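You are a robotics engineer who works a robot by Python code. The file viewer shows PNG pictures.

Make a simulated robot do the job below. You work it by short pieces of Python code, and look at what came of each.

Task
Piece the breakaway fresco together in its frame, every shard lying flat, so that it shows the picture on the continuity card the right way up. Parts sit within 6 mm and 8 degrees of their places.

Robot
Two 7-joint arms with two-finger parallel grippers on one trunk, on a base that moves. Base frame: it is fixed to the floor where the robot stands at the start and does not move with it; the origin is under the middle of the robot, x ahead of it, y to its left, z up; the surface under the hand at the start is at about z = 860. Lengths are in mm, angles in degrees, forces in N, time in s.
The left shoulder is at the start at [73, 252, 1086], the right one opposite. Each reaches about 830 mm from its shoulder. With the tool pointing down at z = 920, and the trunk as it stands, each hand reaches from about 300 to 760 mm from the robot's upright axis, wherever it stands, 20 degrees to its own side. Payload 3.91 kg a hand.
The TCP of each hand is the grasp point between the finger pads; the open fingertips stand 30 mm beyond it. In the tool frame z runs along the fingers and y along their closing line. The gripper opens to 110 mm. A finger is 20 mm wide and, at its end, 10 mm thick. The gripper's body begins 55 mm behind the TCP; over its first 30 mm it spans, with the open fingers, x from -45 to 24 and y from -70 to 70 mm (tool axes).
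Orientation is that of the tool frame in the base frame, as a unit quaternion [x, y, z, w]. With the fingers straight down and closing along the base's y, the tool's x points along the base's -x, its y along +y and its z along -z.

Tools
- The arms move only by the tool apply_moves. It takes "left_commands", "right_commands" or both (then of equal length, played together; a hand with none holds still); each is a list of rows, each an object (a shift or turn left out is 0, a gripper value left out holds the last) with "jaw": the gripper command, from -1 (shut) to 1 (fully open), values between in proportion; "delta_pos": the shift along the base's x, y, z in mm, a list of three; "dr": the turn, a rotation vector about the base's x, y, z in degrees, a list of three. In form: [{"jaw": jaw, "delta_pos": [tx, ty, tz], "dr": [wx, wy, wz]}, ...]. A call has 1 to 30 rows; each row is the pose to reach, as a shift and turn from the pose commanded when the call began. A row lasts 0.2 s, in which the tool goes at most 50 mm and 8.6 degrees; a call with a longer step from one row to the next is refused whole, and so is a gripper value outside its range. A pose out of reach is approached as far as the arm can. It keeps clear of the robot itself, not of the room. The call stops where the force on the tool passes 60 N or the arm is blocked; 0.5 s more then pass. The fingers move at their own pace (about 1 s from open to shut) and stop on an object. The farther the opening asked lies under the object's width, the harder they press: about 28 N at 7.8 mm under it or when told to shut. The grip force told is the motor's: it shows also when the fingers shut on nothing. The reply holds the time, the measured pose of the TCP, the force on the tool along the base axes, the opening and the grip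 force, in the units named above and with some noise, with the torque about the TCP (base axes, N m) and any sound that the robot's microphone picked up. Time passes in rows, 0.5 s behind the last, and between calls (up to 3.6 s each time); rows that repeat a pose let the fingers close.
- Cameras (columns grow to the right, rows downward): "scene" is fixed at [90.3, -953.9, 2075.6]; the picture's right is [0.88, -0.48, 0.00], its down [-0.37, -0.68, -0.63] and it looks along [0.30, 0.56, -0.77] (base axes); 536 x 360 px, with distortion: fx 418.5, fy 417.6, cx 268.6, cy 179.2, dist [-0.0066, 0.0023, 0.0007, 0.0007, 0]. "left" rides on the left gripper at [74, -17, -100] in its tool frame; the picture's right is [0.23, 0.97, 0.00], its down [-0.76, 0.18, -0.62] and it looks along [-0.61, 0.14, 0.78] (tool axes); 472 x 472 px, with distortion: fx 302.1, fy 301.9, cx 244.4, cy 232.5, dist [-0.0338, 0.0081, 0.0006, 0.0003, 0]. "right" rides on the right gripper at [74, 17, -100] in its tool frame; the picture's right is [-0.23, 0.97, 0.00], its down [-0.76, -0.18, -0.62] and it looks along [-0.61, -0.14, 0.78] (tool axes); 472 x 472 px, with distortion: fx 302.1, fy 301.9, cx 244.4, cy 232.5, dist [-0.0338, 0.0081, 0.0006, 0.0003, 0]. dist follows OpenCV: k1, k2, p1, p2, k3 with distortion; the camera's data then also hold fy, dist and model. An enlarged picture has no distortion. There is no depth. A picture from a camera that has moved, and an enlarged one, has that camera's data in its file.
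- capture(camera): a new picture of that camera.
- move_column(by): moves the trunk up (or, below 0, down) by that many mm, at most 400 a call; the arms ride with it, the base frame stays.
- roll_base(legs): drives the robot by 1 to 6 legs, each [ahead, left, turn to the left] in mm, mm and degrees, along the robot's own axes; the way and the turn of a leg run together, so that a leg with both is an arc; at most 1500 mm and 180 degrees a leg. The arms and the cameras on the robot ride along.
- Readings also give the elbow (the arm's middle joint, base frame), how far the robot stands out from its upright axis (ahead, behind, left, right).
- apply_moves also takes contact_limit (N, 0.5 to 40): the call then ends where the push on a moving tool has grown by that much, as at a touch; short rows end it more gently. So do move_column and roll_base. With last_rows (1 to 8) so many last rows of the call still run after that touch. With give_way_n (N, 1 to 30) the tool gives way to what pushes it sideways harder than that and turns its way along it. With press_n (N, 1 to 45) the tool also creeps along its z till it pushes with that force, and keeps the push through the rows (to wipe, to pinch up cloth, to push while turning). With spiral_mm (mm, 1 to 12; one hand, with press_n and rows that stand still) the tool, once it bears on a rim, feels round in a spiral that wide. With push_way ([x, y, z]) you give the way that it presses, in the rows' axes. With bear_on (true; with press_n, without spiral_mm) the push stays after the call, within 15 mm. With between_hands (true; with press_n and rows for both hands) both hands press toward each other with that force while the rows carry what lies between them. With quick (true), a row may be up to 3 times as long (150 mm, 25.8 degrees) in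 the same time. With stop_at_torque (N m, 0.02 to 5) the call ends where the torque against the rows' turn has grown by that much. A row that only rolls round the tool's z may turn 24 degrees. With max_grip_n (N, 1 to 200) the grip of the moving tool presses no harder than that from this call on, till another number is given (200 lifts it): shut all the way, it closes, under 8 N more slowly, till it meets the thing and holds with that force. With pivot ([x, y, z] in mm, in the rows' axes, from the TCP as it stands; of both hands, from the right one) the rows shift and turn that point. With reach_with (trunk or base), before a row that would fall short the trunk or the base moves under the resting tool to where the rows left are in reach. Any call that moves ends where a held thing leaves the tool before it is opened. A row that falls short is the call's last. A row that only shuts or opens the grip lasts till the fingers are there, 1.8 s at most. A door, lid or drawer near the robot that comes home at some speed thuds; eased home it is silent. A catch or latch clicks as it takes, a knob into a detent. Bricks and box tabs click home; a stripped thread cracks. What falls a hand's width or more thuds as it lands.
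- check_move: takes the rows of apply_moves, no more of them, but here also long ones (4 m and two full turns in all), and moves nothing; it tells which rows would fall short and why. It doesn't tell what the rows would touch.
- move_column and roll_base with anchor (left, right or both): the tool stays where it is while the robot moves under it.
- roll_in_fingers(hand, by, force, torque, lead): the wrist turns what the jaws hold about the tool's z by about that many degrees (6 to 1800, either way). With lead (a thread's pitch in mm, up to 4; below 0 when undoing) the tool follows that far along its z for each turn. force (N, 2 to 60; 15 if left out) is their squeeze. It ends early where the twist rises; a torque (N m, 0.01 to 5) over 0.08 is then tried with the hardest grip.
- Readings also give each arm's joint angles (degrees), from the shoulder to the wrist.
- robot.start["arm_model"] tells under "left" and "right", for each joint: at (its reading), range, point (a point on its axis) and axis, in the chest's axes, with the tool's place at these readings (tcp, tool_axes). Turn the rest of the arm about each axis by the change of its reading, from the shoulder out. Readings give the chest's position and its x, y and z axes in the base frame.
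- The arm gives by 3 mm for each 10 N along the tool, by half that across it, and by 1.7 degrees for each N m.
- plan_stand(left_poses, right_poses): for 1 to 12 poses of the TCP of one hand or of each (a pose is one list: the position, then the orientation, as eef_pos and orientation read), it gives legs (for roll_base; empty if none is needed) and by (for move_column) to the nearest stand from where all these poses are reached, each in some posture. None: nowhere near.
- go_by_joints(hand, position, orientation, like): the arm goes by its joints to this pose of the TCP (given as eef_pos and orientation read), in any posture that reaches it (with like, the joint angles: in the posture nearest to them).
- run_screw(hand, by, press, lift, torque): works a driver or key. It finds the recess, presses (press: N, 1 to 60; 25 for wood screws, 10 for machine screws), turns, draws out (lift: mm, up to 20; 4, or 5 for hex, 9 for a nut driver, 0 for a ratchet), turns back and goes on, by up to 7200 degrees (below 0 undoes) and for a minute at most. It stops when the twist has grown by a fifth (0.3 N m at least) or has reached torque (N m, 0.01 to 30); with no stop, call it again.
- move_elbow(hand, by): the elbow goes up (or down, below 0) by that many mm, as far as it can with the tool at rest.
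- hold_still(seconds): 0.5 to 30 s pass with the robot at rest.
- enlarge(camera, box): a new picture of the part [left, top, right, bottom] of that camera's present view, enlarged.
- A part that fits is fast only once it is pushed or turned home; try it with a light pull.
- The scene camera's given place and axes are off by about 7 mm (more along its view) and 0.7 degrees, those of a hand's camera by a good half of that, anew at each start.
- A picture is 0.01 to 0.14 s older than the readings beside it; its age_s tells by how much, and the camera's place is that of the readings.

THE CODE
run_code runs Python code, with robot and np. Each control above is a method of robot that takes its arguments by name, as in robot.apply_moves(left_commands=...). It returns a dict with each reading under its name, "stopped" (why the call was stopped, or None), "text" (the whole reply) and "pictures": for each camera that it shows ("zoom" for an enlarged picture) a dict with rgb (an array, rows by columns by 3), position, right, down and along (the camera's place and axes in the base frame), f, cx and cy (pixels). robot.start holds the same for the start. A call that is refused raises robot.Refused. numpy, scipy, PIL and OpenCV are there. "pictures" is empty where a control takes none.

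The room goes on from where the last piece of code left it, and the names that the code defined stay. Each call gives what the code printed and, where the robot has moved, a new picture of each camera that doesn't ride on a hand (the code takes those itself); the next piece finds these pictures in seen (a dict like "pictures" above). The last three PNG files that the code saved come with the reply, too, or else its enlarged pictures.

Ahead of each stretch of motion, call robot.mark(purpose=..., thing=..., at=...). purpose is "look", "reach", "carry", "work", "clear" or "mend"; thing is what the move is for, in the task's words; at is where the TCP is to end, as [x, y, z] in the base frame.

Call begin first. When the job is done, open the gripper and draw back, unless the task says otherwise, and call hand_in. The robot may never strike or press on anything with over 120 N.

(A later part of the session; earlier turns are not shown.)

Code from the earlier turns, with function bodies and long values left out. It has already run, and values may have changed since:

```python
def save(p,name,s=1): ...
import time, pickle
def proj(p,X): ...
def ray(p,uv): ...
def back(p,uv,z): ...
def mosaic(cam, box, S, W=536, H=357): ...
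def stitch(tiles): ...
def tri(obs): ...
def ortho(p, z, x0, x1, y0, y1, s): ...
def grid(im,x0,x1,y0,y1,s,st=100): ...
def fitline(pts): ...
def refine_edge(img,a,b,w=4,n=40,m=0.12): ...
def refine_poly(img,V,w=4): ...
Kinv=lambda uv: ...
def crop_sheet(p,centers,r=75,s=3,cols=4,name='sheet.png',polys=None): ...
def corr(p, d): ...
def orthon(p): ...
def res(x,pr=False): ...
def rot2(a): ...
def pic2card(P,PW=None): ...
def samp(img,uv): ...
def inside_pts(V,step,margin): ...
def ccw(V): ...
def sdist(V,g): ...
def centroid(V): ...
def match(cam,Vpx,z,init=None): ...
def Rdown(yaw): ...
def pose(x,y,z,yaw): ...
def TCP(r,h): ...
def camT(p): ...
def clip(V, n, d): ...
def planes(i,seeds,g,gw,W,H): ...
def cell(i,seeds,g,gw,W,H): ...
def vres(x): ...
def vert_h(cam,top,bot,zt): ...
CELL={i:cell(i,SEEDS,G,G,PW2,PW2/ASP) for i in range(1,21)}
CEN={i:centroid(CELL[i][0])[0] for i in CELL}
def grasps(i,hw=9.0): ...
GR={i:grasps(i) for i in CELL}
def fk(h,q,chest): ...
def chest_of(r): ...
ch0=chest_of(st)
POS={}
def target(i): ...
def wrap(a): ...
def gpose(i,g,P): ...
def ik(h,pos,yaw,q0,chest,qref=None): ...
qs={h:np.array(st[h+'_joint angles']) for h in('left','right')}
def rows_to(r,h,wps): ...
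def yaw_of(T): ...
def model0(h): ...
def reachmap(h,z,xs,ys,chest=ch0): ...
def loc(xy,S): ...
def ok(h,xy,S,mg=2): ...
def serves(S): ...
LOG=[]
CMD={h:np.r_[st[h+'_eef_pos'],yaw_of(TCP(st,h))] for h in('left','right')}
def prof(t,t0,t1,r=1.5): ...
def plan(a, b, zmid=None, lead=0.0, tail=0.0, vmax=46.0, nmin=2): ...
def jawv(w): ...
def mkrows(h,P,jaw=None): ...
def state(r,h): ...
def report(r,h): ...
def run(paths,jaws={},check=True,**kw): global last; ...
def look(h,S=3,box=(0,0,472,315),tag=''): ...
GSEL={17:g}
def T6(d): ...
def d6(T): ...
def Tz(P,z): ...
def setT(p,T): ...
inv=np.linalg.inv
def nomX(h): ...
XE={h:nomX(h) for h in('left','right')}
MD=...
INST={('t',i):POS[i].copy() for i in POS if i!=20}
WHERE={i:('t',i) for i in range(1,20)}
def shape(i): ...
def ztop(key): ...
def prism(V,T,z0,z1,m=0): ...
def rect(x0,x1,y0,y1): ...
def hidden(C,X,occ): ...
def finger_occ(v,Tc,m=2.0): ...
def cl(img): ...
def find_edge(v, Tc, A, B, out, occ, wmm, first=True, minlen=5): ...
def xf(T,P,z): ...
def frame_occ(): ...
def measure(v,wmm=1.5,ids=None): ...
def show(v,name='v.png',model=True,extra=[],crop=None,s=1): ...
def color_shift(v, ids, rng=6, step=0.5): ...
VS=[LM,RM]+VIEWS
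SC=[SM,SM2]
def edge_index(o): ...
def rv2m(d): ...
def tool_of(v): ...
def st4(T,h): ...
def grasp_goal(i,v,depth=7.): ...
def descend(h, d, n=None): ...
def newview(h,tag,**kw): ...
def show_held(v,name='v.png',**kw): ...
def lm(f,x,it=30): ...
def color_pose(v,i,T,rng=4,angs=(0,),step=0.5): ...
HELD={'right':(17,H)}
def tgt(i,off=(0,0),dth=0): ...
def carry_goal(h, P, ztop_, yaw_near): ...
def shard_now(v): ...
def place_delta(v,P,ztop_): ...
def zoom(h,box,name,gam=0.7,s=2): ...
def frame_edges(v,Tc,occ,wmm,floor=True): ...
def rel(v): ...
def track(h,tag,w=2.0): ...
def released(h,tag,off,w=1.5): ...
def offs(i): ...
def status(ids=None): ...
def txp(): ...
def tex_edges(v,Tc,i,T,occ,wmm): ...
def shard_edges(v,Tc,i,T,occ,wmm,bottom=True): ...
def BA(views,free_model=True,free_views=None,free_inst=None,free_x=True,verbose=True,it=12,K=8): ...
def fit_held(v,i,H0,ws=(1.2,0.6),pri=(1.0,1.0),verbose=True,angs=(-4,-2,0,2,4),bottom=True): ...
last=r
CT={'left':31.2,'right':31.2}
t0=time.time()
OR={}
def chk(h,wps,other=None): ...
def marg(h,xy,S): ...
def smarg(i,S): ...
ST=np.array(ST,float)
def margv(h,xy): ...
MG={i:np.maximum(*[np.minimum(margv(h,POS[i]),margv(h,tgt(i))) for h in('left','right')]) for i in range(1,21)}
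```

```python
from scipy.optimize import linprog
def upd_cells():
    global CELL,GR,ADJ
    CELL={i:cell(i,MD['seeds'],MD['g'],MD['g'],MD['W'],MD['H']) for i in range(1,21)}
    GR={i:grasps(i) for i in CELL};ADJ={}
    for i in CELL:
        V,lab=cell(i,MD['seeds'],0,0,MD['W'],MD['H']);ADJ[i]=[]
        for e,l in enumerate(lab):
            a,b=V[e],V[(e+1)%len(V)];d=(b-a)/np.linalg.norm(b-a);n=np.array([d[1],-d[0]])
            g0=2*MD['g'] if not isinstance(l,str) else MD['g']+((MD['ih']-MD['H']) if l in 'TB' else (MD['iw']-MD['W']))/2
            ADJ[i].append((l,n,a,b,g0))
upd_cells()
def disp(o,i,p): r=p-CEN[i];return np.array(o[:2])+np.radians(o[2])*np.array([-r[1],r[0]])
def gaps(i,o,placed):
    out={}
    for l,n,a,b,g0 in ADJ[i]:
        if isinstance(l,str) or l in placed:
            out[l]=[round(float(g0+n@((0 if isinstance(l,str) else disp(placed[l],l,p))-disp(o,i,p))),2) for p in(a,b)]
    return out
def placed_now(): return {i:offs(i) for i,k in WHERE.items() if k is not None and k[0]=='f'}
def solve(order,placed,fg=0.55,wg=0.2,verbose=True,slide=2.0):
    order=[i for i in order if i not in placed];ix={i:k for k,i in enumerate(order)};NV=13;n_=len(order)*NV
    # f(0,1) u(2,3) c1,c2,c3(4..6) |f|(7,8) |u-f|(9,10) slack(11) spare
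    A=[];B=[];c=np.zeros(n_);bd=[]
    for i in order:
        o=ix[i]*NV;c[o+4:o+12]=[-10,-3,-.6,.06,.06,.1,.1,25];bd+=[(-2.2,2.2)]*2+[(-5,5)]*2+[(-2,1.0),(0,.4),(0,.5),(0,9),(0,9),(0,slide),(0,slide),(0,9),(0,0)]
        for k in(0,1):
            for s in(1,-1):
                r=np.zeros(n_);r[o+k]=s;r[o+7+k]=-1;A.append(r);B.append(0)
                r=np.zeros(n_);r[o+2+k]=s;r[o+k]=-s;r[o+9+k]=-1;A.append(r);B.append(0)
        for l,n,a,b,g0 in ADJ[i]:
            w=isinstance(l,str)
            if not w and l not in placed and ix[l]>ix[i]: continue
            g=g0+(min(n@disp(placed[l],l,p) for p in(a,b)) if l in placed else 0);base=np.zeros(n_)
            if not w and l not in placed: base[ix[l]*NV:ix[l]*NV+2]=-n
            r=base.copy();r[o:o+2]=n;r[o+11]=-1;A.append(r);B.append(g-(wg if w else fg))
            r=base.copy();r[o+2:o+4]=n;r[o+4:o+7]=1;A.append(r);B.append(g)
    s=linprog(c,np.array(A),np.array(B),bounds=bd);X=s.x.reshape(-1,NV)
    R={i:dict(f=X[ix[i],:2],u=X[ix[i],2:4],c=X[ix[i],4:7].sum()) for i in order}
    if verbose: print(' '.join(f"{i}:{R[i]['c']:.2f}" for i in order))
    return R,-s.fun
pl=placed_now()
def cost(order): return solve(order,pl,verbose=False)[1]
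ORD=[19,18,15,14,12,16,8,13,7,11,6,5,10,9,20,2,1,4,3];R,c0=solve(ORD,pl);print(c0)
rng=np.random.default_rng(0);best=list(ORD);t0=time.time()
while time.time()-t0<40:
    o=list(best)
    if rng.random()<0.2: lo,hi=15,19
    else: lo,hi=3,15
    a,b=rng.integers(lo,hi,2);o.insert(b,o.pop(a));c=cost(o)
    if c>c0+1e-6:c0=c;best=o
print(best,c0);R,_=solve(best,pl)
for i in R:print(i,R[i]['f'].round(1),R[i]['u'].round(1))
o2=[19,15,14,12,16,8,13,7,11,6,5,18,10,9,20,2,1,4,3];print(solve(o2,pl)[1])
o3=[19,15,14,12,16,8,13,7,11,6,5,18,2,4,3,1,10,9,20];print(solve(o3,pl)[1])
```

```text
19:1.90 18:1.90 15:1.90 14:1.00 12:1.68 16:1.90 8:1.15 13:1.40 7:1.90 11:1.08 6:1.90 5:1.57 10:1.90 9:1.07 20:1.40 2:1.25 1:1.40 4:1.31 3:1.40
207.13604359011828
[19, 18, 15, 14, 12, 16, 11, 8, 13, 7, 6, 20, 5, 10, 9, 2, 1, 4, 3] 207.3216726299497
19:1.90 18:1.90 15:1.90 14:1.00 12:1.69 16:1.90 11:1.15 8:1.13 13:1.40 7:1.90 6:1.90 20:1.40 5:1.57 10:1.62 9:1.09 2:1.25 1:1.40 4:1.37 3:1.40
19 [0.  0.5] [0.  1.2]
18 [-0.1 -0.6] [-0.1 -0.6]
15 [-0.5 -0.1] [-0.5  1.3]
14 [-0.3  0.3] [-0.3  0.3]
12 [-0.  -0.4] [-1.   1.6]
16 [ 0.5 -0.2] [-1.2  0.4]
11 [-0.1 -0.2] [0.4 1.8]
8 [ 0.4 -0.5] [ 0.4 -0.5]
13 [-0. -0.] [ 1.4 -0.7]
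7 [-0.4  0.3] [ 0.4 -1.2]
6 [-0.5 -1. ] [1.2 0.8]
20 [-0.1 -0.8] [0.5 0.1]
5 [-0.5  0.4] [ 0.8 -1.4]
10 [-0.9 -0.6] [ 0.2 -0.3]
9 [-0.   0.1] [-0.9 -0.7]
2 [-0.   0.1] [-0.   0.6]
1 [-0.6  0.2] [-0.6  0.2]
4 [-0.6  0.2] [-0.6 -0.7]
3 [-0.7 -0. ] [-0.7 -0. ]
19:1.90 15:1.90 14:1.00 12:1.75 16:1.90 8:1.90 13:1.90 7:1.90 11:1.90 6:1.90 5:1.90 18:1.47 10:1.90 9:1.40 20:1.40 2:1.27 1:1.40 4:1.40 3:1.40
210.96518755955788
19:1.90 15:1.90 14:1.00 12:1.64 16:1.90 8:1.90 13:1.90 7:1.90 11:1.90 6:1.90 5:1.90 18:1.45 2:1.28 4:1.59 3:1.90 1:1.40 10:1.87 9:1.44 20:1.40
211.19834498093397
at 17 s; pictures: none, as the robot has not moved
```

```python
ORD=[15,14,12,16,8,13,7,11,6,5,19,18,10,9,20,2,1,4,3];R,c0=solve(ORD,pl);print(c0)
def j7ok(h,i,S=(0,0,0),q0=None):
    out=[]
    p1=loc(POS[i],np.array(S,float));p2=loc(tgt(i),np.array(S,float))
    q1,_=ik(h,np.r_[p1,905],0,qs[h],ch0);q2,_=ik(h,np.r_[p2,912],0,q1,ch0,qs[h]);sg=1 if h=='left' else -1
    dl=wrap(np.degrees(MD['fr'][2]-POS[i][2]))
    for k,g in enumerate(GR[i][:4]):
        y=gpose(i,g,POS[i])[1]
        for y1 in y+np.arange(-3,4)*180:
            for D in(dl,dl-360*np.sign(dl)):
                a,b=q1[6]+sg*(y1-S[2]),q2[6]+sg*(y1+D-S[2])
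                if max(abs(a),abs(b))<162 and abs(D)<215: out.append(f"g{k}(sc{g['sc']},e{g['edge']},{g['kind']},w{g['w']}) {y1:.0f}->{y1+D:.0f} J7 {a:.0f},{b:.0f}")
    print(i,h,'now',CMD[h][3].round(),*out,sep='\n  ')
j7ok('right',15)
```

```text
15:1.90 14:1.17 12:1.46 16:1.90 8:1.90 13:1.90 7:1.90 11:1.90 6:1.90 5:1.90 19:1.40 18:1.54 10:1.90 9:1.40 20:1.40 2:1.59 1:1.40 4:1.40 3:1.40
211.26705986105293
15
  right
  now
  -267.0
  g0(sc6.4,e12,vert,w55.5) -113->-238 J7 47,113
  g0(sc6.4,e12,vert,w55.5) 67->-58 J7 -133,-67
  g1(sc5.4,e19,vert,w57.2) -68->-193 J7 3,69
  g2(sc3.9,e1,vert,w64.1) -158->-283 J7 93,158
  g2(sc3.9,e1,vert,w64.1) 22->-103 J7 -87,-22
  g3(sc-0.2,e9,edge14,w65.0) -13->-138 J7 -53,13
at 17 s; pictures: none, as the robot has not moved
```

```python
STAND=np.array([0,0,0.])
def plan(a,b,zmid=None,lead=0.,tail=0.,vmax=46.,nmin=2,h=None):
    a=np.array(a,float);b=np.array(b,float);bul=np.zeros(2)
    if h:
        us=np.linspace(0,1,21);need=min(22,marg(h,a,STAND),marg(h,b,STAND))-1;hd=rot2(np.radians(STAND[2]))@[1,0]
        for s in np.arange(0,200,5.):
            if min(marg(h,a[:2]+(b-a)[:2]*u+hd*s*4*u*(1-u),STAND) for u in us)>=need: bul=hd*s;break
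    for N in range(nmin,80):
        if N-lead-tail<1: continue
        t=np.arange(N+1.);u=prof(t,lead,N-tail);P=a+(b-a)*u[:,None];P[:,:2]+=bul*(4*u*(1-u))[:,None]
        if zmid is not None:
            P[:,2]=a[2]+(zmid-a[2])*prof(t,0,min(N/2,max(lead+1.5,abs(zmid-a[2])/25)),1)+(b[2]-zmid)*prof(t,N-min(N/2,max(tail+2.5,abs(zmid-b[2])/20)),N,1.2)
        D=np.diff(P,axis=0)
        if np.linalg.norm(D[:,:3],axis=1).max()<=vmax and np.abs(D[:,3]).max()<=8.4: return P[1:]
NAME={1:'shard with the mill door and river',2:'right edge shard with hill and mill foot',3:'top shard with the sun rays',4:'corner shard with the sun eyes',5:'shard with the field end',6:'bottom shard with the river',7:'left edge shard with the sun',8:'corner shard with the field',9:'shard with sky and hill',10:'shard with sun and roof',11:'shard with the pumpkin in the field',12:'top shard with bird and sail',13:'shard with the tree',14:'corner shard with the sail tip',15:'shard with the windmill hub',16:'shard with the cloud',17:'shard with the pumpkin on green',18:'shard with the house',19:'right edge shard with the sail',20:'shard with two birds'}
def hover_goal(i,yaw_near):
    k=WHERE[i];xy,yw=gpose(i,GSEL[i],INST[k]);yw=yaw_near+(yw-yaw_near+90)%180-90;return np.r_[xy,ztop(k)+31+24,yw]
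def hover_look(h,i):
    v=newview(h,f'hov{i}');k=WHERE[i];T,e=color_pose(v,i,Tz(INST[k],ztop(k)),rng=7,angs=(-2,0,2));T0=Tz(INST[k],ztop(k))
    print('colour shift',(T[:2,3]-T0[:2,3]).round(1),round(float(e),3))
    v['Tc']=T0@inv(T)@v['Tc'];fi=[u for u in INST if u[0]=='t']
    measure(v,1.5);BA([v],False,[v],fi,False,verbose=0,K=50);measure(v,0.7);VS.append(v);BA(VS+SC,verbose=1,it=6);print(v['pe'].round(2),len(v['obs']),sum(o['bad'] for o in v['obs']));return v
def reach(h,i,yaw_near,zmid=955,extra={},ejaw={}):
    goal=hover_goal(i,yaw_near);robot.mark(purpose='reach',thing=NAME[i],at=goal[:3].tolist())
    P=plan(CMD[h],goal,zmid=zmid,lead=1.5,h=h);print('rows',len(P));w=min(110,GSEL[i]['w']+20)
    if run({h:P,**extra},{h:[None,None]+[w]*(len(P)-2),**ejaw}) is None: return None
    return hover_look(h,i)
GSEL[15]=GR[15][0]
v=reach('right',15,-113)
if v: show(v,s=0.75)
```

```text
rows 22
right t 21.9 stop None pose [ 310.3    10.6   935.5  -112.68] err [-0.3  -1.76  1.09  0.05] tilt [-0.03 -0.16] w 75.5 gf 0.0 F [0.8, 0.2, 0.6] q [125, 10, -86, 123, -84, 91, 46]
    right joints allow a turn about the tool's z of: [130.0, -210.0]
colour shift [-1.5 -0.5] 0.127
n 1486 bad 0 med 0.36 0.16 cost 530 {'g': '0.61±0.01', 'W': '279.79±0.30', 'H': '184.78±0.21', 'iw': '279.92±0.30', 'ih': '185.05±0.19', 'rim': '20.12±0.04', 'ztab': '859.58±0.47', 'th': '19.93±0.07', 'zrim': '878.88±0.46', 'zfl': '867.74±0.47', 'th_': '184.93±0.20', 'tw': '280.06±0.30', 'ox': '0.12±0.02', 'oy': '0.05±0.03'} fr [ 383.77 -259.67] 3.08
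XE [[-0.0, -0.2, -0.35, 73.13, -19.29, -99.82], [-0.18, -0.02, -0.31, 73.84, 14.42, -97.16]] fing 4.0

[-0.02  0.14 -0.1   0.76  0.64  0.55] 60 0
at 22 s; pictures: scene, v.png
```

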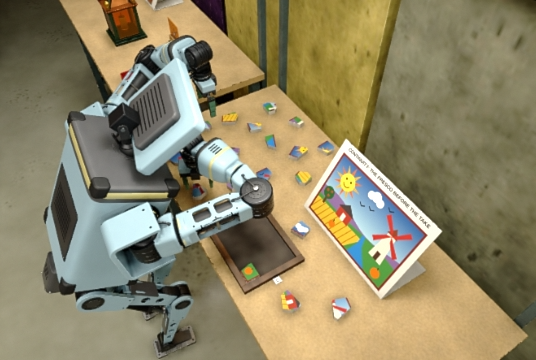

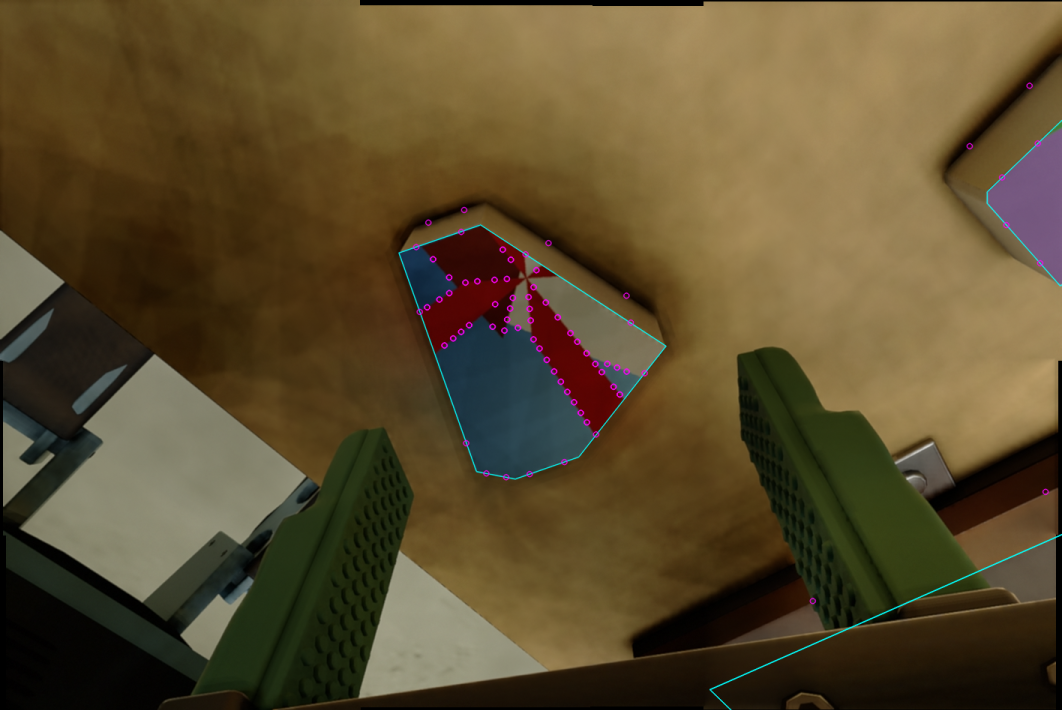

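```python
def dev(v): return st4(tool_of(v),v['hand'])-v['cmd']
def grip(h,i,v,depth=7.0,sq=5.5):
    k=WHERE[i];xy,yw=gpose(i,GSEL[i],INST[k]);cur=st4(tool_of(v),h);yw=cur[3]+(yw-cur[3]+90)%180-90
    d=np.r_[xy,ztop(k)+CT[h]-depth,yw]-cur;e=dev(v);d+=e*[0.3,0.3,0.5,0.5];print('dev',e.round(2),'delta',d.round(2))
    P=descend(h,d);robot.mark(purpose='reach',thing=NAME[i],at=P[-1,:3].tolist());P=np.vstack([P,P[-1:],P[-1:],P[-1:]]);w=GSEL[i]['w']-sq
    if run({h:P},{h:[None]*(len(P)-2)+[w,w]}) is None: return
    u=newview(h,f'grip{i}');u['where'][i]=None;u['Tc'][:3,3]+=0.5*(tool_of(v)[:3,3]-v['T'][:3,3])
    H=fit_held(u,i,inv(u['Tc'])@Tz(INST[k],ztop(k)),pri=(0.3,1.0));HELD[h]=(i,H);WHERE[i]=None
    Tt=XE[h]@H;print('true depth',round(CT[h]-Tt[2,3],2),'expected w',GSEL[i]['w'],'grasp pt in tool',(Tt@np.r_[GSEL[i]['p']-CEN[i],0,1])[:2].round(2));GV[h]=u;return u
GV={}
def slip(v,u):
    a={o['tx']:(o['pts'][0]-[u['cx'],u['cy']])/u['f'] for o in u['hobs'] if 'tx' in o}
    dd=np.array([((o['pts'][0]-[v['cx'],v['cy']])/v['f']-a[o['tx']])*v['f'] for o in v['hobs'] if o.get('tx') in a])
    return np.sqrt(np.median((dd**2).sum(1))) if len(dd)>3 else 9
def track(h,tag,w=2.0,free=True):
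    v=newview(h,tag);i,H=HELD[h];H2=fit_held(v,i,H,angs=None,pri=(0.5,0.4),verbose=False);s=slip(v,GV[h])
    if s>0.7:
        print('SLIP px',round(s,2));H=fit_held(v,i,H,angs=(-2,0,2),pri=(1.5,1.0));GV[h]=v
    HELD[h]=(i,H);v['held']=(i,H)
    prev=[u for u in VS if u['hand']==h][-1]
    if 'cmd' in prev and np.linalg.norm(prev['cmd'][:3]-v['cmd'][:3])<40: v['Tc'][:3,3]+=0.7*(tool_of(prev)[:3,3]-prev['T'][:3,3])
    near=[j for j,k in WHERE.items() if k is not None and k[0]=='f']
    if near:
        try:
            d,e,n=color_shift(v,near,rng=4)
            if n>400 and e<0.2: v['Tc'][:2,3]-=d;w=1.2
        except Exception as ex: pass
    measure(v,w);BA([v],False,[v],[],False,verbose=0,K=50);measure(v,0.6);BA([v],False,[v],[],False,verbose=2);print('sd',v['sd'].round(2),'slip',round(s,2));VS.append(v);rel(v);return v
def carry(h,i,yaw_near,off,clear=4.,zmid=None):
    nb=any(isinstance(l,int) and WHERE.get(l) is not None and WHERE[l][0]=='f' for l,*_ in ADJ[i])
    zt=(MD['zfl']+MD['th'] if nb else MD['zrim'])+MD['th']+clear
    goal=carry_goal(h,tgt(i,off),zt,yaw_near);robot.mark(purpose='carry',thing=NAME[i],at=goal[:3].tolist())
    P=plan(CMD[h],goal,zmid=zmid or 955,lead=1.5,tail=1,h=h);print('rows',len(P))
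    if run({h:P}) is None: return
    return track(h,f'over{i}')
u=grip('right',15,v);show_held(u,'a.png',crop=(350,200,1150,900))
```

```text
dev [ 0.59 -1.31  0.54  0.15] delta [ -0.69   0.97 -30.97  -0.1 ]
right t 23.9 stop None pose [ 311.3    12.7   903.6  -112.68] err [ 1.39 -0.64  0.16  0.15] tilt [ 0.06 -0.1 ] w 55.0 gf 16.9 F [0.9, 0.0, 0.8] q [122, 10, -90, 124, -88, 89, 46]
    right joints allow a turn about the tool's z of: [120.0, -210.0]
held 15 n 56 edge res [0.8 0.8 0.6 0.4 0.2 1.3 0.3 1.1] tex 0.24 change [-0.06  0.05  0.1  -0.99 -0.6  -0.11] depth 6.1 xy [ 2.56 -6.76] tilt [-0.09  0.02]
true depth 7.29 expected w 55.5 grasp pt in tool [-0.94  0.01]
at 24 s; pictures: scene, a.png
```

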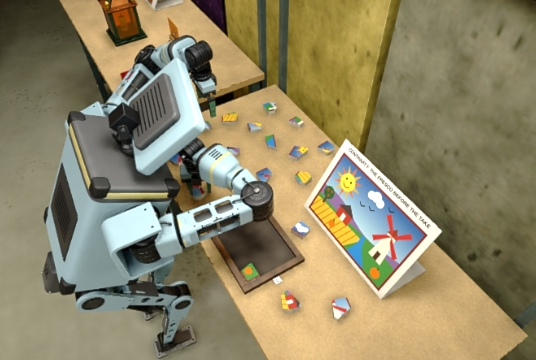

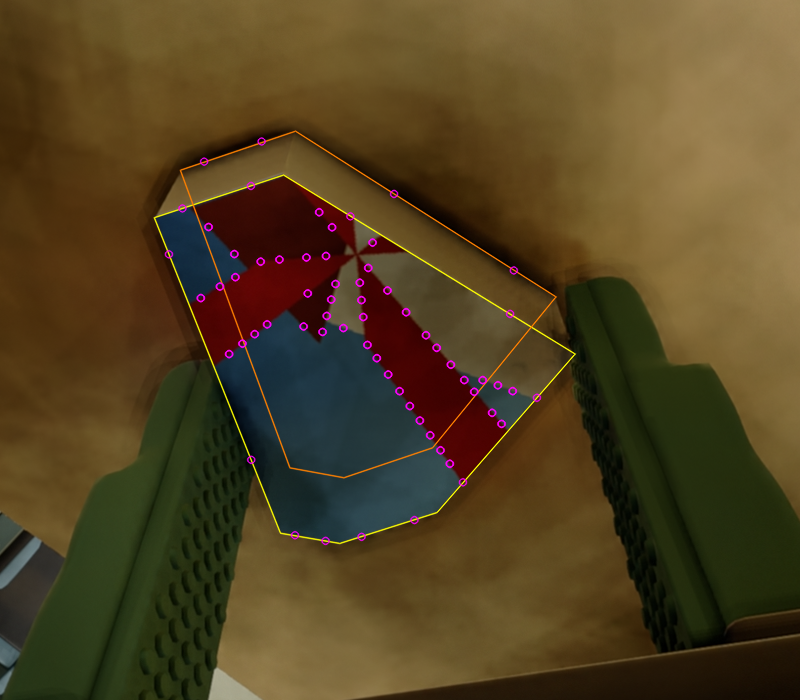

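```python
R,_=solve(ORD,placed_now());print(R[15])
v=carry('right',15,-238,R[15]['f'],clear=3.5-(MD['zrim']-MD['zfl']))
show_held(v,s=0.75)
```

```text
15:1.90 14:1.17 12:1.46 16:1.90 8:1.90 13:1.90 7:1.90 11:1.90 6:1.90 5:1.90 19:1.40 18:1.54 10:1.90 9:1.40 20:1.40 2:1.60 1:1.40 4:1.40 3:1.40
{'f': array([-0.02663384,  0.67325744]), 'u': array([-0.02663384,  0.67325744]), 'c': np.float64(1.9)}
rows 19
right t 28.2 stop None pose [ 400.3  -322.    914.7  -237.54] err [-1.54 -0.34 -0.38  0.17] tilt [ 0.1  -0.06] w 55.0 gf 16.7 F [0.0, -0.1, -1.1] q [124, 72, -91, 128, -88, 91, 114]
    right joints allow a turn about the tool's z of: [50.0, -280.0]
n 22 bad 0 med 0.27 0.13 cost 19 over15 [-0.08  0.05  0.13  0.61 -0.77 -0.02] 22 0
sd [0.07 0.04 0.04 0.15 0.17 0.09] slip 0.42
shard 15 offset [-0.6   0.21] turn 0.04 above floor 3.14 tilt [-0.13  0.2 ] tool-cmd [-0.57 -0.44 -0.37  0.04]
at 28 s; pictures: scene, v.png
```

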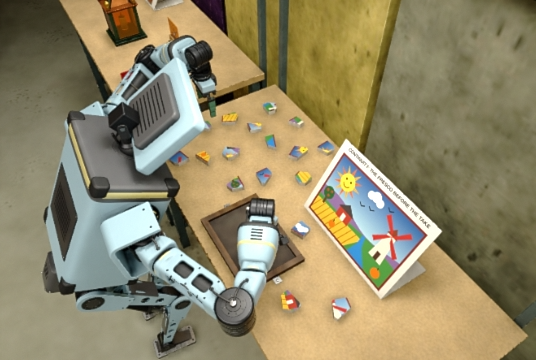

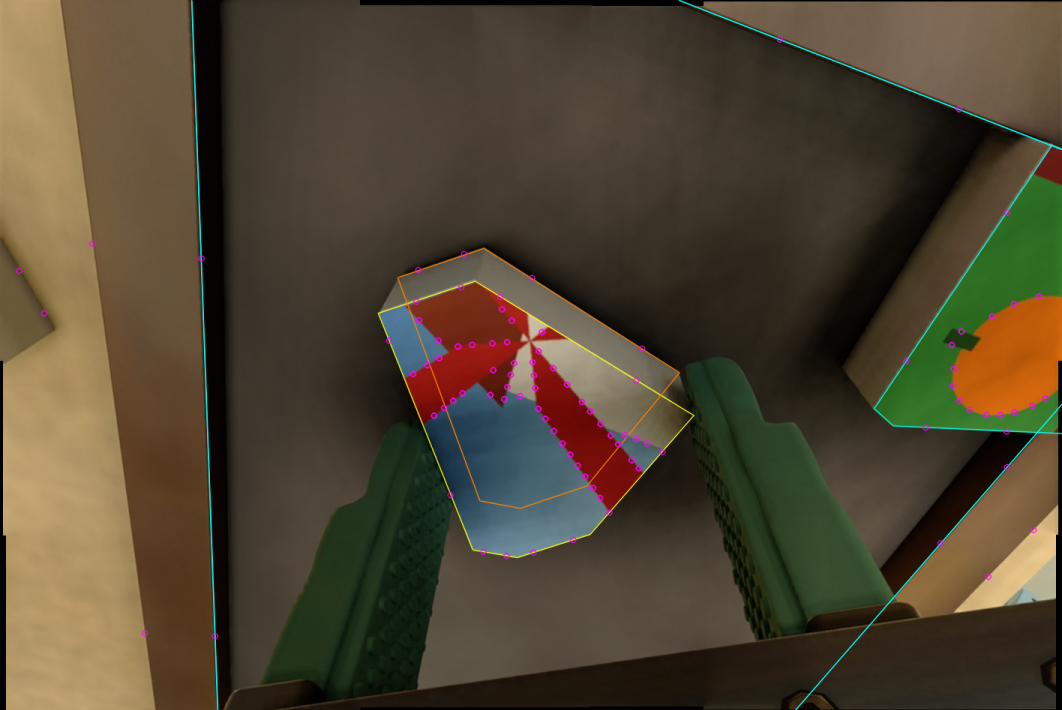

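```python
def setdown(h,v,off,above=0.2,opening=9.,gain=1.0):
    i=HELD[h][0];d=place_delta(v,tgt(i,off),MD['zfl']+MD['th']+above);d[[0,1,3]]*=gain;print('delta',d.round(2))
    P=CMD[h]+np.array([[.6,.6,.3,.6],[1,1,.7,1],[1,1,1,1],[1,1,1,1],[1,1,1,1],[1,1,1,1]])*d
    robot.mark(purpose='carry',thing=NAME[i],at=P[-1,:3].tolist());w=last[h+'_width']+opening
    if run({h:P},{h:[None]*4+[w,w]}) is None: return
    return released(h,f'rel{i}',off)
def released(h,tag,off,w=1.2):
    i,H=HELD[h];HELD[h]=None;k=('f',i,len(VS));INST[k]=tgt(i,off);WHERE[i]=k
    v=newview(h,tag);prev=[u for u in VS if u['hand']==h][-1]
    v['Tc'][:3,3]+=(tool_of(prev)[:3,3]-prev['cmd'][:3])-(v['T'][:3,3]-v['cmd'][:3])
    # neighbours may have been nudged: give them new instances too
    fi=[k];old={}
    for l,*_ in ADJ[i]:
        if isinstance(l,int) and WHERE.get(l) is not None and WHERE[l][0]=='f':
            k2=('f',l,len(VS));old[l]=WHERE[l];INST[k2]=INST[old[l]].copy();v['where'][l]=k2;fi.append(k2)
    measure(v,w);BA([v],False,[v],[k],False,verbose=0,K=50);measure(v,0.7);BA([v],False,[v],fi,False,verbose=0)
    for l,ko in old.items():
        k2=v['where'][l];dd=INST[k2]-INST[ko];n=sum(o['key']==k2 for o in v['obs']);mv=np.hypot(*dd[:2])+25*abs(dd[2])
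        if mv>0.45 and n>14: WHERE[l]=k2;print('neighbour',l,'moved',dd[:2].round(2),np.degrees(dd[2]).round(2),n)
        else: v['where'][l]=ko
    measure(v,0.5);BA([v],False,[v],[k]+[WHERE[l] for l in old if WHERE[l]!=old[l]],False,verbose=2);VS.append(v);print('dev',dev(v).round(2));status([i]);pl=placed_now();print('gaps',gaps(i,pl[i],pl));return v
v=setdown('right',v,R[15]['f']);show(v,s=0.75)
```

```text
delta [ 0.54  0.5  -2.94 -0.04]
right t 29.7 stop None pose [ 402.4  -320.8   912.5  -237.54] err [0.02 0.36 0.36 0.21] tilt [ 0.05 -0.16] w 63.8 gf 0.1 F [0.4, -0.3, 0.2] q [124, 72, -91, 128, -88, 91, 114]
    right joints allow a turn about the tool's z of: [50.0, -280.0]
n 74 bad 0 med 0.28 0.13 cost 37 rel15 [-0.03 -0.04  0.08  0.29  0.02  0.34] 74 0
dev [0.16 0.11 0.01 0.13]
{15: [0.53, 1.27, 0.14]}
gaps {}
at 30 s; pictures: scene, v.png
```

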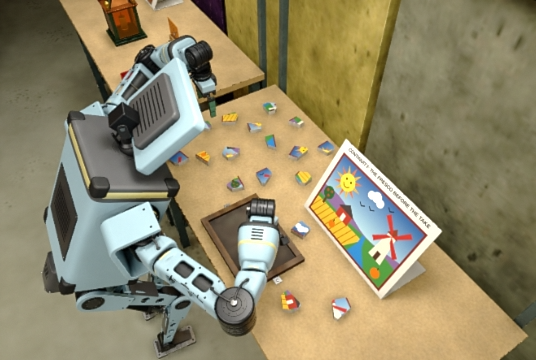

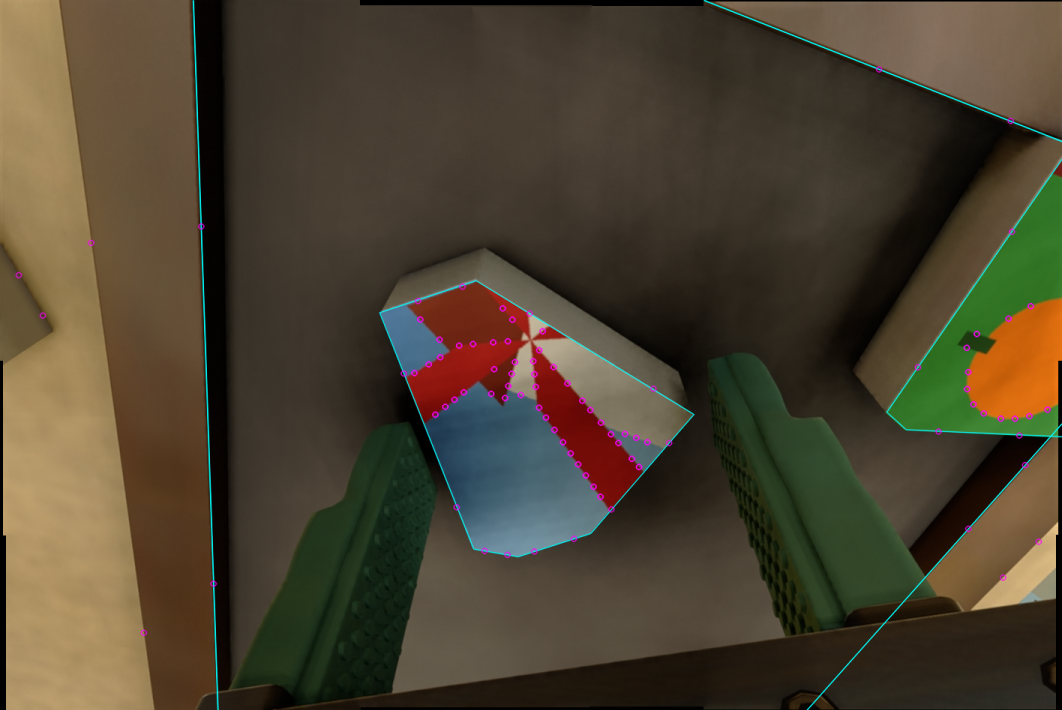

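```python
pl=placed_now();R,c=solve(ORD,pl);print(c)
p2=dict(pl);p2[15]=np.array([-0.15,0.85,0]);print(solve(ORD,p2)[1])
for i in R:print(i,R[i]['f'].round(1),R[i]['u'].round(1),end='; ')
```

```text
14:1.24 12:1.14 16:1.90 8:1.90 13:1.90 7:1.90 11:1.90 6:1.90 5:1.90 19:1.68 18:1.40 10:1.90 9:1.40 20:1.40 2:1.54 1:1.42 4:1.40 3:1.40
198.56102333636522
14:1.26 12:1.47 16:1.90 8:1.90 13:1.90 7:1.90 11:1.90 6:1.90 5:1.90 19:1.44 18:1.40 10:1.90 9:1.37 20:1.40 2:1.44 1:1.40 4:1.40 3:1.40
199.59089513847516
14 [-0.   0.6] [-0.5  0.6]; 12 [0.  0.9] [-0.4  2.9]; 16 [0.5 0.1] [-1.2  1.7]; 8 [-0.3  0.5] [ 1.2 -1.2]; 13 [-0.9  0.5] [ 1.  -1.2]; 7 [-0.4  0.5] [-0.4 -1.2]; 11 [-0.5  1.3] [ 1.2 -0.7]; 6 [-0.2  0.1] [1.2 0.8]; 5 [-0.5  0.1] [1.2 0.1]; 19 [0.7 0.5] [-0.4  1. ]; 18 [-1.4  0.7] [-0.4  0.2]; 10 [-2.1  0.7] [-0.2 -0.3]; 9 [-0.2  0.5] [-0.2  0.9]; 20 [-1.   0.5] [0.7 1.4]; 2 [0.2 0. ] [0.2 0.9]; 1 [-0.   0.2] [-0.   0.2]; 4 [-0.7  0.5] [-0.7 -0.7]; 3 [-0.7  0.3] [-0.7  0.3];
at 30 s; pictures: none, as the robot has not moved
```

```python
goal=np.array([385,-440,1030,-205.]);robot.mark(purpose='clear',thing=NAME[15],at=goal[:3].tolist())
P=plan(CMD['right'],goal,zmid=1030,lead=1.5);P[:,2]=CMD['right'][2]+(1030-CMD['right'][2])*prof(np.arange(1,len(P)+1.),0,len(P)-1,1.5)
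r=run({'right':P})
def drive(S,purpose,thing,h):
    global last,STAND
    S=np.array(S,float);dth=S[2]-STAND[2];a=np.radians(dth);l=rot2(-np.radians(STAND[2])-a/2)@(S[:2]-STAND[:2])/(np.sinc(a/2/np.pi))
    at=np.r_[rot2(a)@(CMD[h][:2]-STAND[:2])+S[:2],CMD[h][2]]
    robot.mark(purpose=purpose,thing=thing,at=at.tolist());b0=np.array(last['robot x, y, heading'])
    r=robot.roll_base(legs=[[float(l[0]),float(l[1]),float(dth)]]);last=r;LOG.append(r);b1=np.array(r['robot x, y, heading']);print(b0,b1,r['stopped'])
    a=np.radians(b1[2]-b0[2])
    for hh in CMD:
        CMD[hh]=np.r_[rot2(a)@(CMD[hh][:2]-b0[:2])+b1[:2],CMD[hh][2],CMD[hh][3]+b1[2]-b0[2]];report(r,hh)
    STAND=np.r_[b1[:2]-rot2(np.radians(b1[2]))@[-3.5,-2.3],b1[2]];print('stand',STAND,r['chest position'],r['chest axes']);return r
if r: r=drive((-20,-220,-10),'reach',NAME[14],'left')
```

```text
right t 31.8 stop None pose [ 386.5  -440.4  1030.5  -205.18] err [ 1.5  -0.4   0.5  -0.18] tilt [-0.05 -0.22] w 63.8 gf 0.2 F [-0.8, -0.5, 0.5] q [133, 84, -78, 116, -78, 111, 60]
    right joints allow a turn about the tool's z of: [110.0, -230.0]
[-3.5 -2.3 -0. ] [ -19.3 -218.6  -10.2] None
left t 34.4 stop None pose [ 448.9 -101.6 1124.3  -10.1] err [-3.93  0.87  0.3  -0.01] tilt [0. 0.] w 109.7 gf 0.1 F [-0.3, 0.9, -0.5] q [137, 41, -70, 106, 112, -115, 72]
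right t 34.4 stop None pose [ 281.9  -716.8  1032.1  -215.38] err [-3.65  1.38  2.1  -0.18] tilt [-0.11  0.03] w 63.8 gf 0.0 F [0.3, 0.8, 0.0] q [133, 84, -78, 116, -78, 110, 60]
stand [ -15.44802047 -216.95614669  -10.2       ] [35.9, -225.4, 1097.4] [[0.8471, -0.1526, -0.509], [0.1769, 0.9842, -0.0007], [0.5011, -0.0894, 0.8608]]
at 34 s; pictures: scene
```

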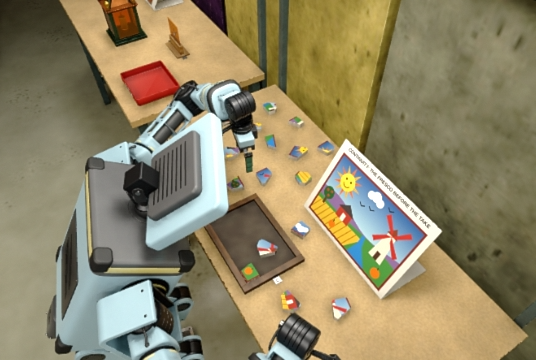

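```python
for hh in CMD: CMD[hh][:2]+=[-3.4,1.2]
STAND=np.array([-18.5,-215.6,-10.2]);upd_cells()
for i in range(1,20):
    if WHERE[i] and WHERE[i][0]=='t': POS[i]=INST['t',i].copy()
print({i:round(smarg(i,STAND)[0]) for i in ORD})
for i in (14,12,16,8,13,7,11,6,5,10,9): j7ok('left',i,STAND)
```

```text
{15: -42, 14: 28, 12: 146, 16: 67, 8: 30, 13: 58, 7: 39, 11: 44, 6: 51, 5: 31, 19: 108, 18: 87, 10: 114, 9: 119, 20: 132, 2: -111, 1: -102, 4: -7, 3: -123}
14
  left
  now
  -10.0
  g0(sc2.5,eR,edge12,w57.5) -74->-177 J7 -43,-87
  g0(sc2.5,eR,edge12,w57.5) 106->3 J7 137,93
  g1(sc2.0,e12,edgeR,w57.6) -71->-174 J7 -40,-85
  g1(sc2.0,e12,edgeR,w57.6) 109->6 J7 140,95
  g2(sc1.6,e15,vert,w66.5) -40->-143 J7 -9,-53
  g3(sc-0.7,eT,edge19,w53.1) 16->-87 J7 47,3
12
  left
  now
  -10.0
  g0(sc6.4,e16,vert,w56.3) -94->-186 J7 -36,-94
  g0(sc6.4,e16,vert,w56.3) 86->-6 J7 144,86
  g1(sc5.6,e15,vert,w54.9) -146->-238 J7 -88,-146
  g1(sc5.6,e15,vert,w54.9) 34->-58 J7 92,34
  g2(sc-2.7,e14,edge16,w55.7) -82->-174 J7 -24,-82
  g2(sc-2.7,e14,edge16,w55.7) 98->6 J7 156,98
  g3(sc-8.2,eT,vert,w63.4) 5->-87 J7 63,5
16
  left
  now
  -10.0
  g0(sc1.4,e3,edge12,w47.0) -159->-1 J7 -87,90
  g0(sc1.4,e3,edge12,w47.0) 21->-181 J7 93,-90
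  g1(sc1.4,e12,edge3,w47.0) -163->-6 J7 -92,86
  g1(sc1.4,e12,edge3,w47.0) 17->-186 J7 88,-94
8
  left
  now
  -10.0
  g0(sc6.5,e11,vert,w66.0) -132->-194 J7 -132,-79
  g0(sc6.5,e11,vert,w66.0) 48->-14 J7 48,101
  g1(sc3.2,e13,vert,w57.0) -4->-66 J7 -3,49
  g2(sc-3.8,eL,vert,w68.9) -115->-177 J7 -115,-62
  g2(sc-3.8,eL,vert,w68.9) 65->3 J7 65,118
  g3(sc-4.4,e18,vert,w79.0) -87->-149 J7 -87,-35
  g3(sc-4.4,e18,vert,w79.0) 93->31 J7 93,145
13
  left
  now
  -10.0
  g0(sc4.3,eL,vert,w57.2) -93->3 J7 -20,107
  g1(sc2.5,e8,vert,w55.8) -162->-66 J7 -89,38
  g2(sc0.4,e7,vert,w59.0) -192->-97 J7 -119,7
  g3(sc-8.7,e10,edgeL,w54.0) -72->24 J7 1,128
7
  left
  now
  -10.0
  g0(sc4.2,eL,vert,w58.6) -98->-177 J7 -89,-82
  g0(sc4.2,eL,vert,w58.6) 82->3 J7 91,98
  g1(sc0.2,e4,vert,w42.0) -28->-106 J7 -19,-11
  g2(sc-1.9,e13,edge4,w38.6) -18->-97 J7 -9,-2
  g3(sc-4.7,e10,vert,w62.1) -119->-198 J7 -110,-103
  g3(sc-4.7,e10,vert,w62.1) 61->-18 J7 70,77
11
  left
  now
  -10.0
  g0(sc5.3,e8,vert,w67.2) -175->-194 J7 -133,-75
  g0(sc5.3,e8,vert,w67.2) 5->-14 J7 47,105
  g1(sc1.1,e5,vert,w62.0) -129->-149 J7 -88,-30
  g1(sc1.1,e5,vert,w62.0) 51->31 J7 92,150
  g2(sc-0.6,eB,vert,w38.1) -68->-87 J7 -26,32
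  g3(sc-2.0,e18,edgeB,w34.2) -78->-97 J7 -36,22
6
  left
  now
  -10.0
  g0(sc4.7,e17,vert,w76.0) -7->-163 J7 16,-46
  g1(sc-0.4,eB,edge1,w34.6) -111->-267 J7 -88,-149
  g1(sc-0.4,eB,edge1,w34.6) 69->-87 J7 92,31
  g2(sc-0.4,e1,edgeB,w34.6) -103->-260 J7 -81,-142
  g2(sc-0.4,e1,edgeB,w34.6) 77->-80 J7 99,38
  g3(sc-3.2,e5,vert,w68.2) -50->-206 J7 -27,-89
  g3(sc-3.2,e5,vert,w68.2) 130->-26 J7 153,91
5
  left
  now
  -10.0
  g0(sc4.8,e9,vert,w58.0) -166->-98 J7 -125,19
  g1(sc2.5,e1,edge11,w52.6) -39->29 J7 2,145
  g2(sc2.5,e11,edge1,w52.6) -37->31 J7 4,148
  g3(sc2.1,e6,edge18,w51.4) -94->-26 J7 -53,90
10
  left
  now
  -10.0
  g0(sc6.7,e7,vert,w60.8) -174->-18 J7 -133,84
  g0(sc6.7,e7,vert,w60.8) 6->-198 J7 47,-96
  g1(sc6.5,e20,vert,w59.8) -136->20 J7 -95,121
  g1(sc6.5,e20,vert,w59.8) 44->-160 J7 85,-59
  g2(sc5.9,e18,vert,w56.9) -39->-243 J7 2,-142
  g3(sc1.5,e13,edge20,w59.6) -132->24 J7 -91,126
  g3(sc1.5,e13,edge20,w59.6) 48->-156 J7 89,-54
9
  left
  now
  -10.0
  g0(sc6.7,e15,vert,w60.6) -127->42 J7 -120,149
  g0(sc6.7,e15,vert,w60.6) 53->-138 J7 60,-31
  g1(sc6.6,e20,vert,w44.9) -50->-241 J7 -43,-134
  g1(sc6.6,e20,vert,w44.9) 130->-61 J7 137,46
  g2(sc5.4,e18,vert,w59.4) -149->20 J7 -142,127
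  g2(sc5.4,e18,vert,w59.4) 31->-160 J7 38,-53
  g3(sc4.0,e1,vert,w50.3) -11->-202 J7 -4,-95
at 34 s; pictures: none, as the robot has not moved
```

```python
def reach(h,i,yaw_near,zmid=955,extra={},ejaw={},lead=1.5):
    goal=hover_goal(i,yaw_near);robot.mark(purpose='reach',thing=NAME[i],at=goal[:3].tolist())
    P=plan(CMD[h],goal,zmid=zmid,lead=lead,h=h);print('rows',len(P));w=min(110,GSEL[i]['w']+20)
    if run({h:P,**extra},{h:[None,None]+[w]*(len(P)-2),**ejaw}) is None: return None
    return hover_look(h,i)
GSEL[14]=GR[14][0]
v=reach('left',14,-74,zmid=None,lead=0)
if v: show(v,s=0.75);print(dev(v).round(2))
```

```text
rows 11
left t 37.1 stop None pose [299.1  201.7  935.8  -73.74] err [-1.09 -1.94  1.29  0.  ] tilt [0.07 0.09] w 77.8 gf 0.0 F [0.3, -0.1, -0.6] q [128, 117, -87, 140, 95, -99, -40]
    left joints allow a turn about the tool's z of: [130.0, -210.0]
colour shift [-0.2 -1.1] 0.096
n 1654 bad 0 med 0.36 0.16 cost 587 {'g': '0.60±0.01', 'W': '279.65±0.27', 'H': '184.66±0.19', 'iw': '279.76±0.27', 'ih': '184.94±0.18', 'rim': '20.12±0.04', 'ztab': '859.80±0.41', 'th': '19.89±0.06', 'zrim': '879.04±0.40', 'zfl': '867.87±0.41', 'th_': '184.76±0.18', 'tw': '279.87±0.27', 'ox': '0.08±0.02', 'oy': '0.03±0.02'} fr [ 383.71 -259.72] 3.1
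XE [[-0.19, -0.26, -0.39, 73.64, -19.23, -99.65], [-0.19, -0.01, -0.3, 73.87, 14.39, -97.17]] fing 4.0

[ 0.04 -0.19  0.04  0.87 -0.13 -0.15] 72 0
[-1.46 -1.14  1.44 -0.04]
at 37 s; pictures: scene, v.png
```

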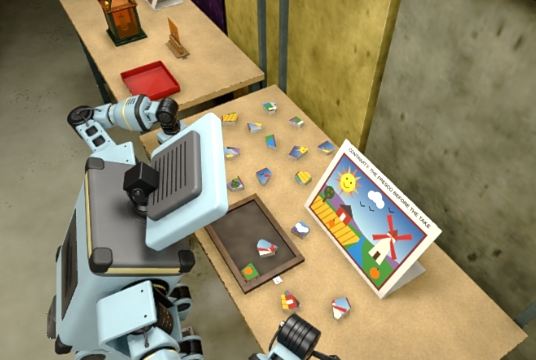

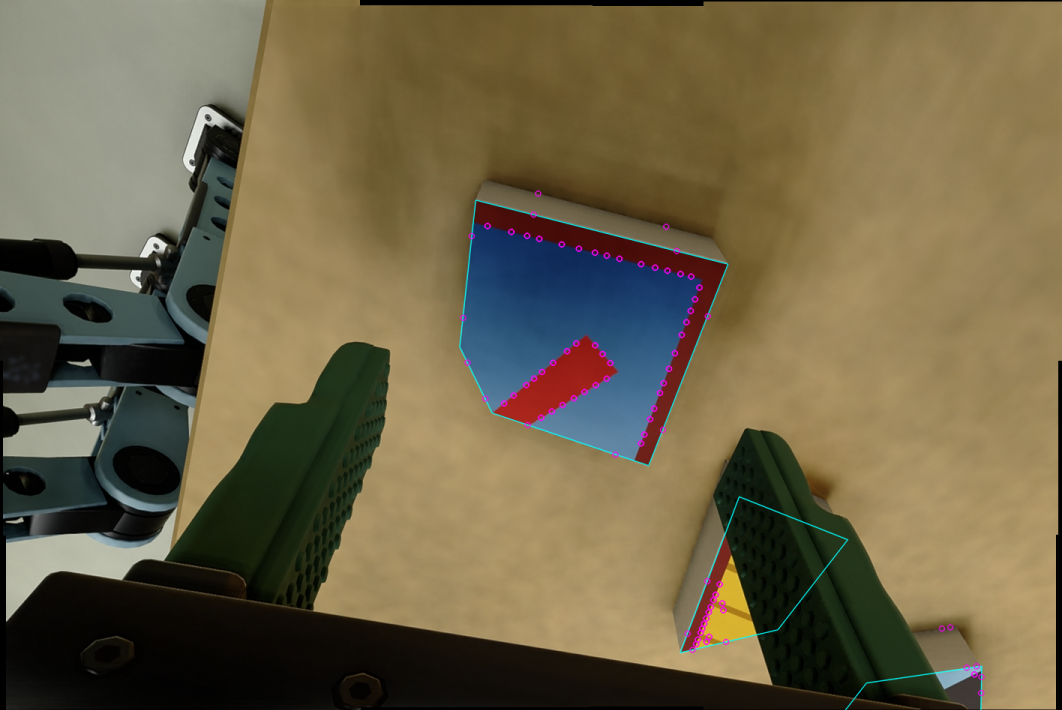

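```python
BIAS={'left':np.zeros(4),'right':np.zeros(4)}   # settled tool-minus-command
def grip(h,i,v,depth=7.0,sq=5.5,k_=0.7):
    k=WHERE[i];xy,yw=gpose(i,GSEL[i],INST[k]);cur=st4(tool_of(v),h);yw=cur[3]+(yw-cur[3]+90)%180-90
    d=np.r_[xy,ztop(k)+CT[h]-depth,yw]-cur;e=dev(v);d+=(e-BIAS[h])*k_;print('dev',e.round(2),'delta',d.round(2))
    P=descend(h,d);robot.mark(purpose='reach',thing=NAME[i],at=P[-1,:3].tolist());P=np.vstack([P,P[-1:],P[-1:],P[-1:]]);w=GSEL[i]['w']-sq
    if run({h:P},{h:[None]*(len(P)-2)+[w,w]}) is None: return
    u=newview(h,f'grip{i}');u['where'][i]=None;u['Tc'][:3,3]+=0.5*(tool_of(v)[:3,3]-v['T'][:3,3])
    H=fit_held(u,i,inv(u['Tc'])@Tz(INST[k],ztop(k)),pri=(0.3,1.0));HELD[h]=(i,H);WHERE[i]=None
    Tt=XE[h]@H;print('true depth',round(CT[h]-Tt[2,3],2),'expected w',GSEL[i]['w'],'grasp pt in tool',(Tt@np.r_[GSEL[i]['p']-CEN[i],0,1])[:2].round(2));GV[h]=u;return u
u=grip('left',14,v,k_=0.6);show_held(u,'a.png',crop=(300,200,1100,900))
```

```text
dev [-1.46 -1.14  1.44 -0.04] delta [ 4.800e-01  9.000e-02 -3.119e+01 -2.000e-02]
left t 39.2 stop None pose [300.6  202.1  901.9  -73.65] err [-0.07 -1.63 -1.42  0.12] tilt [0.07 0.09] w 56.4 gf 16.5 F [-0.4, -0.3, -0.5] q [125, 117, -92, 140, 90, -92, -41]
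    left joints allow a turn about the tool's z of: [130.0, -210.0]
held 14 n 51 edge res [1.5 0.5 0.3 1.3 1.2 1.2] tex 0.28 change [-0.25 -0.27  0.12  0.01 -0.06 -1.24] depth 6.46 xy [9.82 0.24] tilt [-0.2  -0.16]
true depth 7.67 expected w 57.5 grasp pt in tool [ 0.82 -0.05]
at 39 s; pictures: scene, a.png
```

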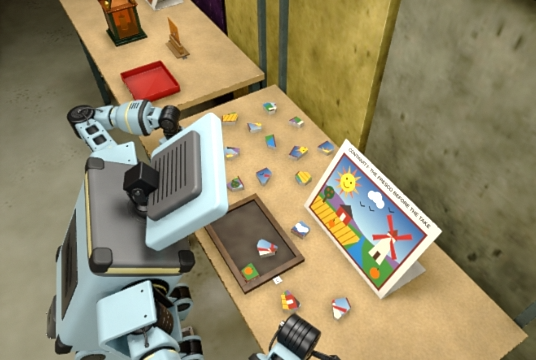

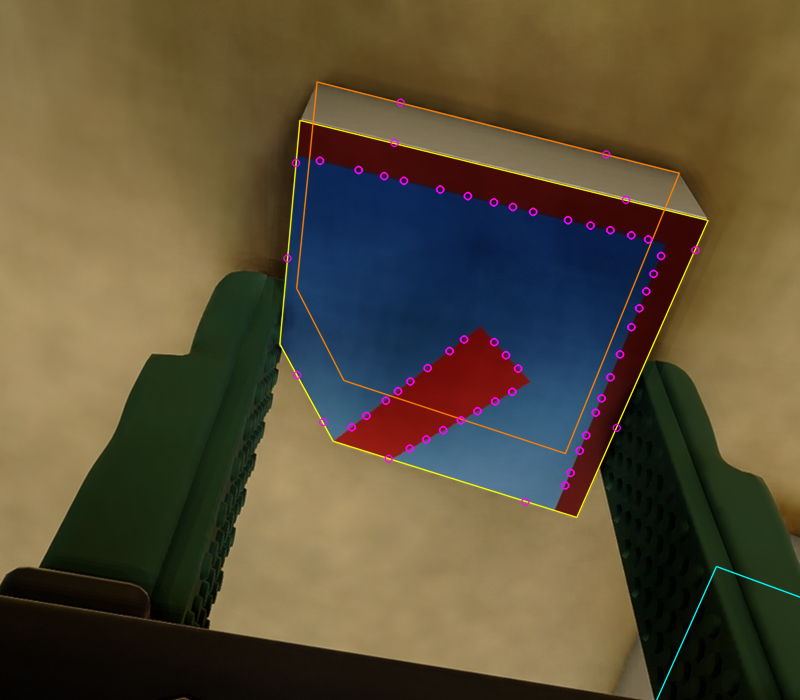

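```python
R,_=solve(ORD,placed_now());print(R[14])
v=carry('left',14,-177,R[14]['u'])
if v: show_held(v,s=0.75)
```

```text
14:1.23 12:1.05 16:1.90 8:1.90 13:1.90 7:1.90 11:1.90 6:1.90 5:1.90 19:1.70 18:1.40 10:1.90 9:1.28 20:1.37 2:1.44 1:1.40 4:1.36 3:1.40
{'f': array([-0.        ,  0.56187381]), 'u': array([-0.49048992,  0.56187381]), 'c': np.float64(1.2282769822882091)}
rows 20
left t 43.5 stop None pose [ 445.   -370.    934.9  -176.91] err [ 0.44 -3.38 -0.28 -0.01] tilt [0.23 0.01] w 56.4 gf 16.3 F [1.0, -0.7, -0.4] q [123, 2, -87, 82, 92, -94, -86]
    left joints allow a turn about the tool's z of: [80.0, -260.0]
n 59 bad 0 med 0.5 0.14 cost 33 over14 [-0.16  0.06 -0.05 -0.12 -1.37 -0.61] 59 0
sd [0.03 0.08 0.02 0.21 0.13 0.16] slip 0.18
shard 14 offset [-0.23 -1.52] turn 0.04 above floor 24.27 tilt [-0.51  0.3 ] tool-cmd [ 0.25 -2.01  0.33  0.03]
at 44 s; pictures: scene, v.png
```

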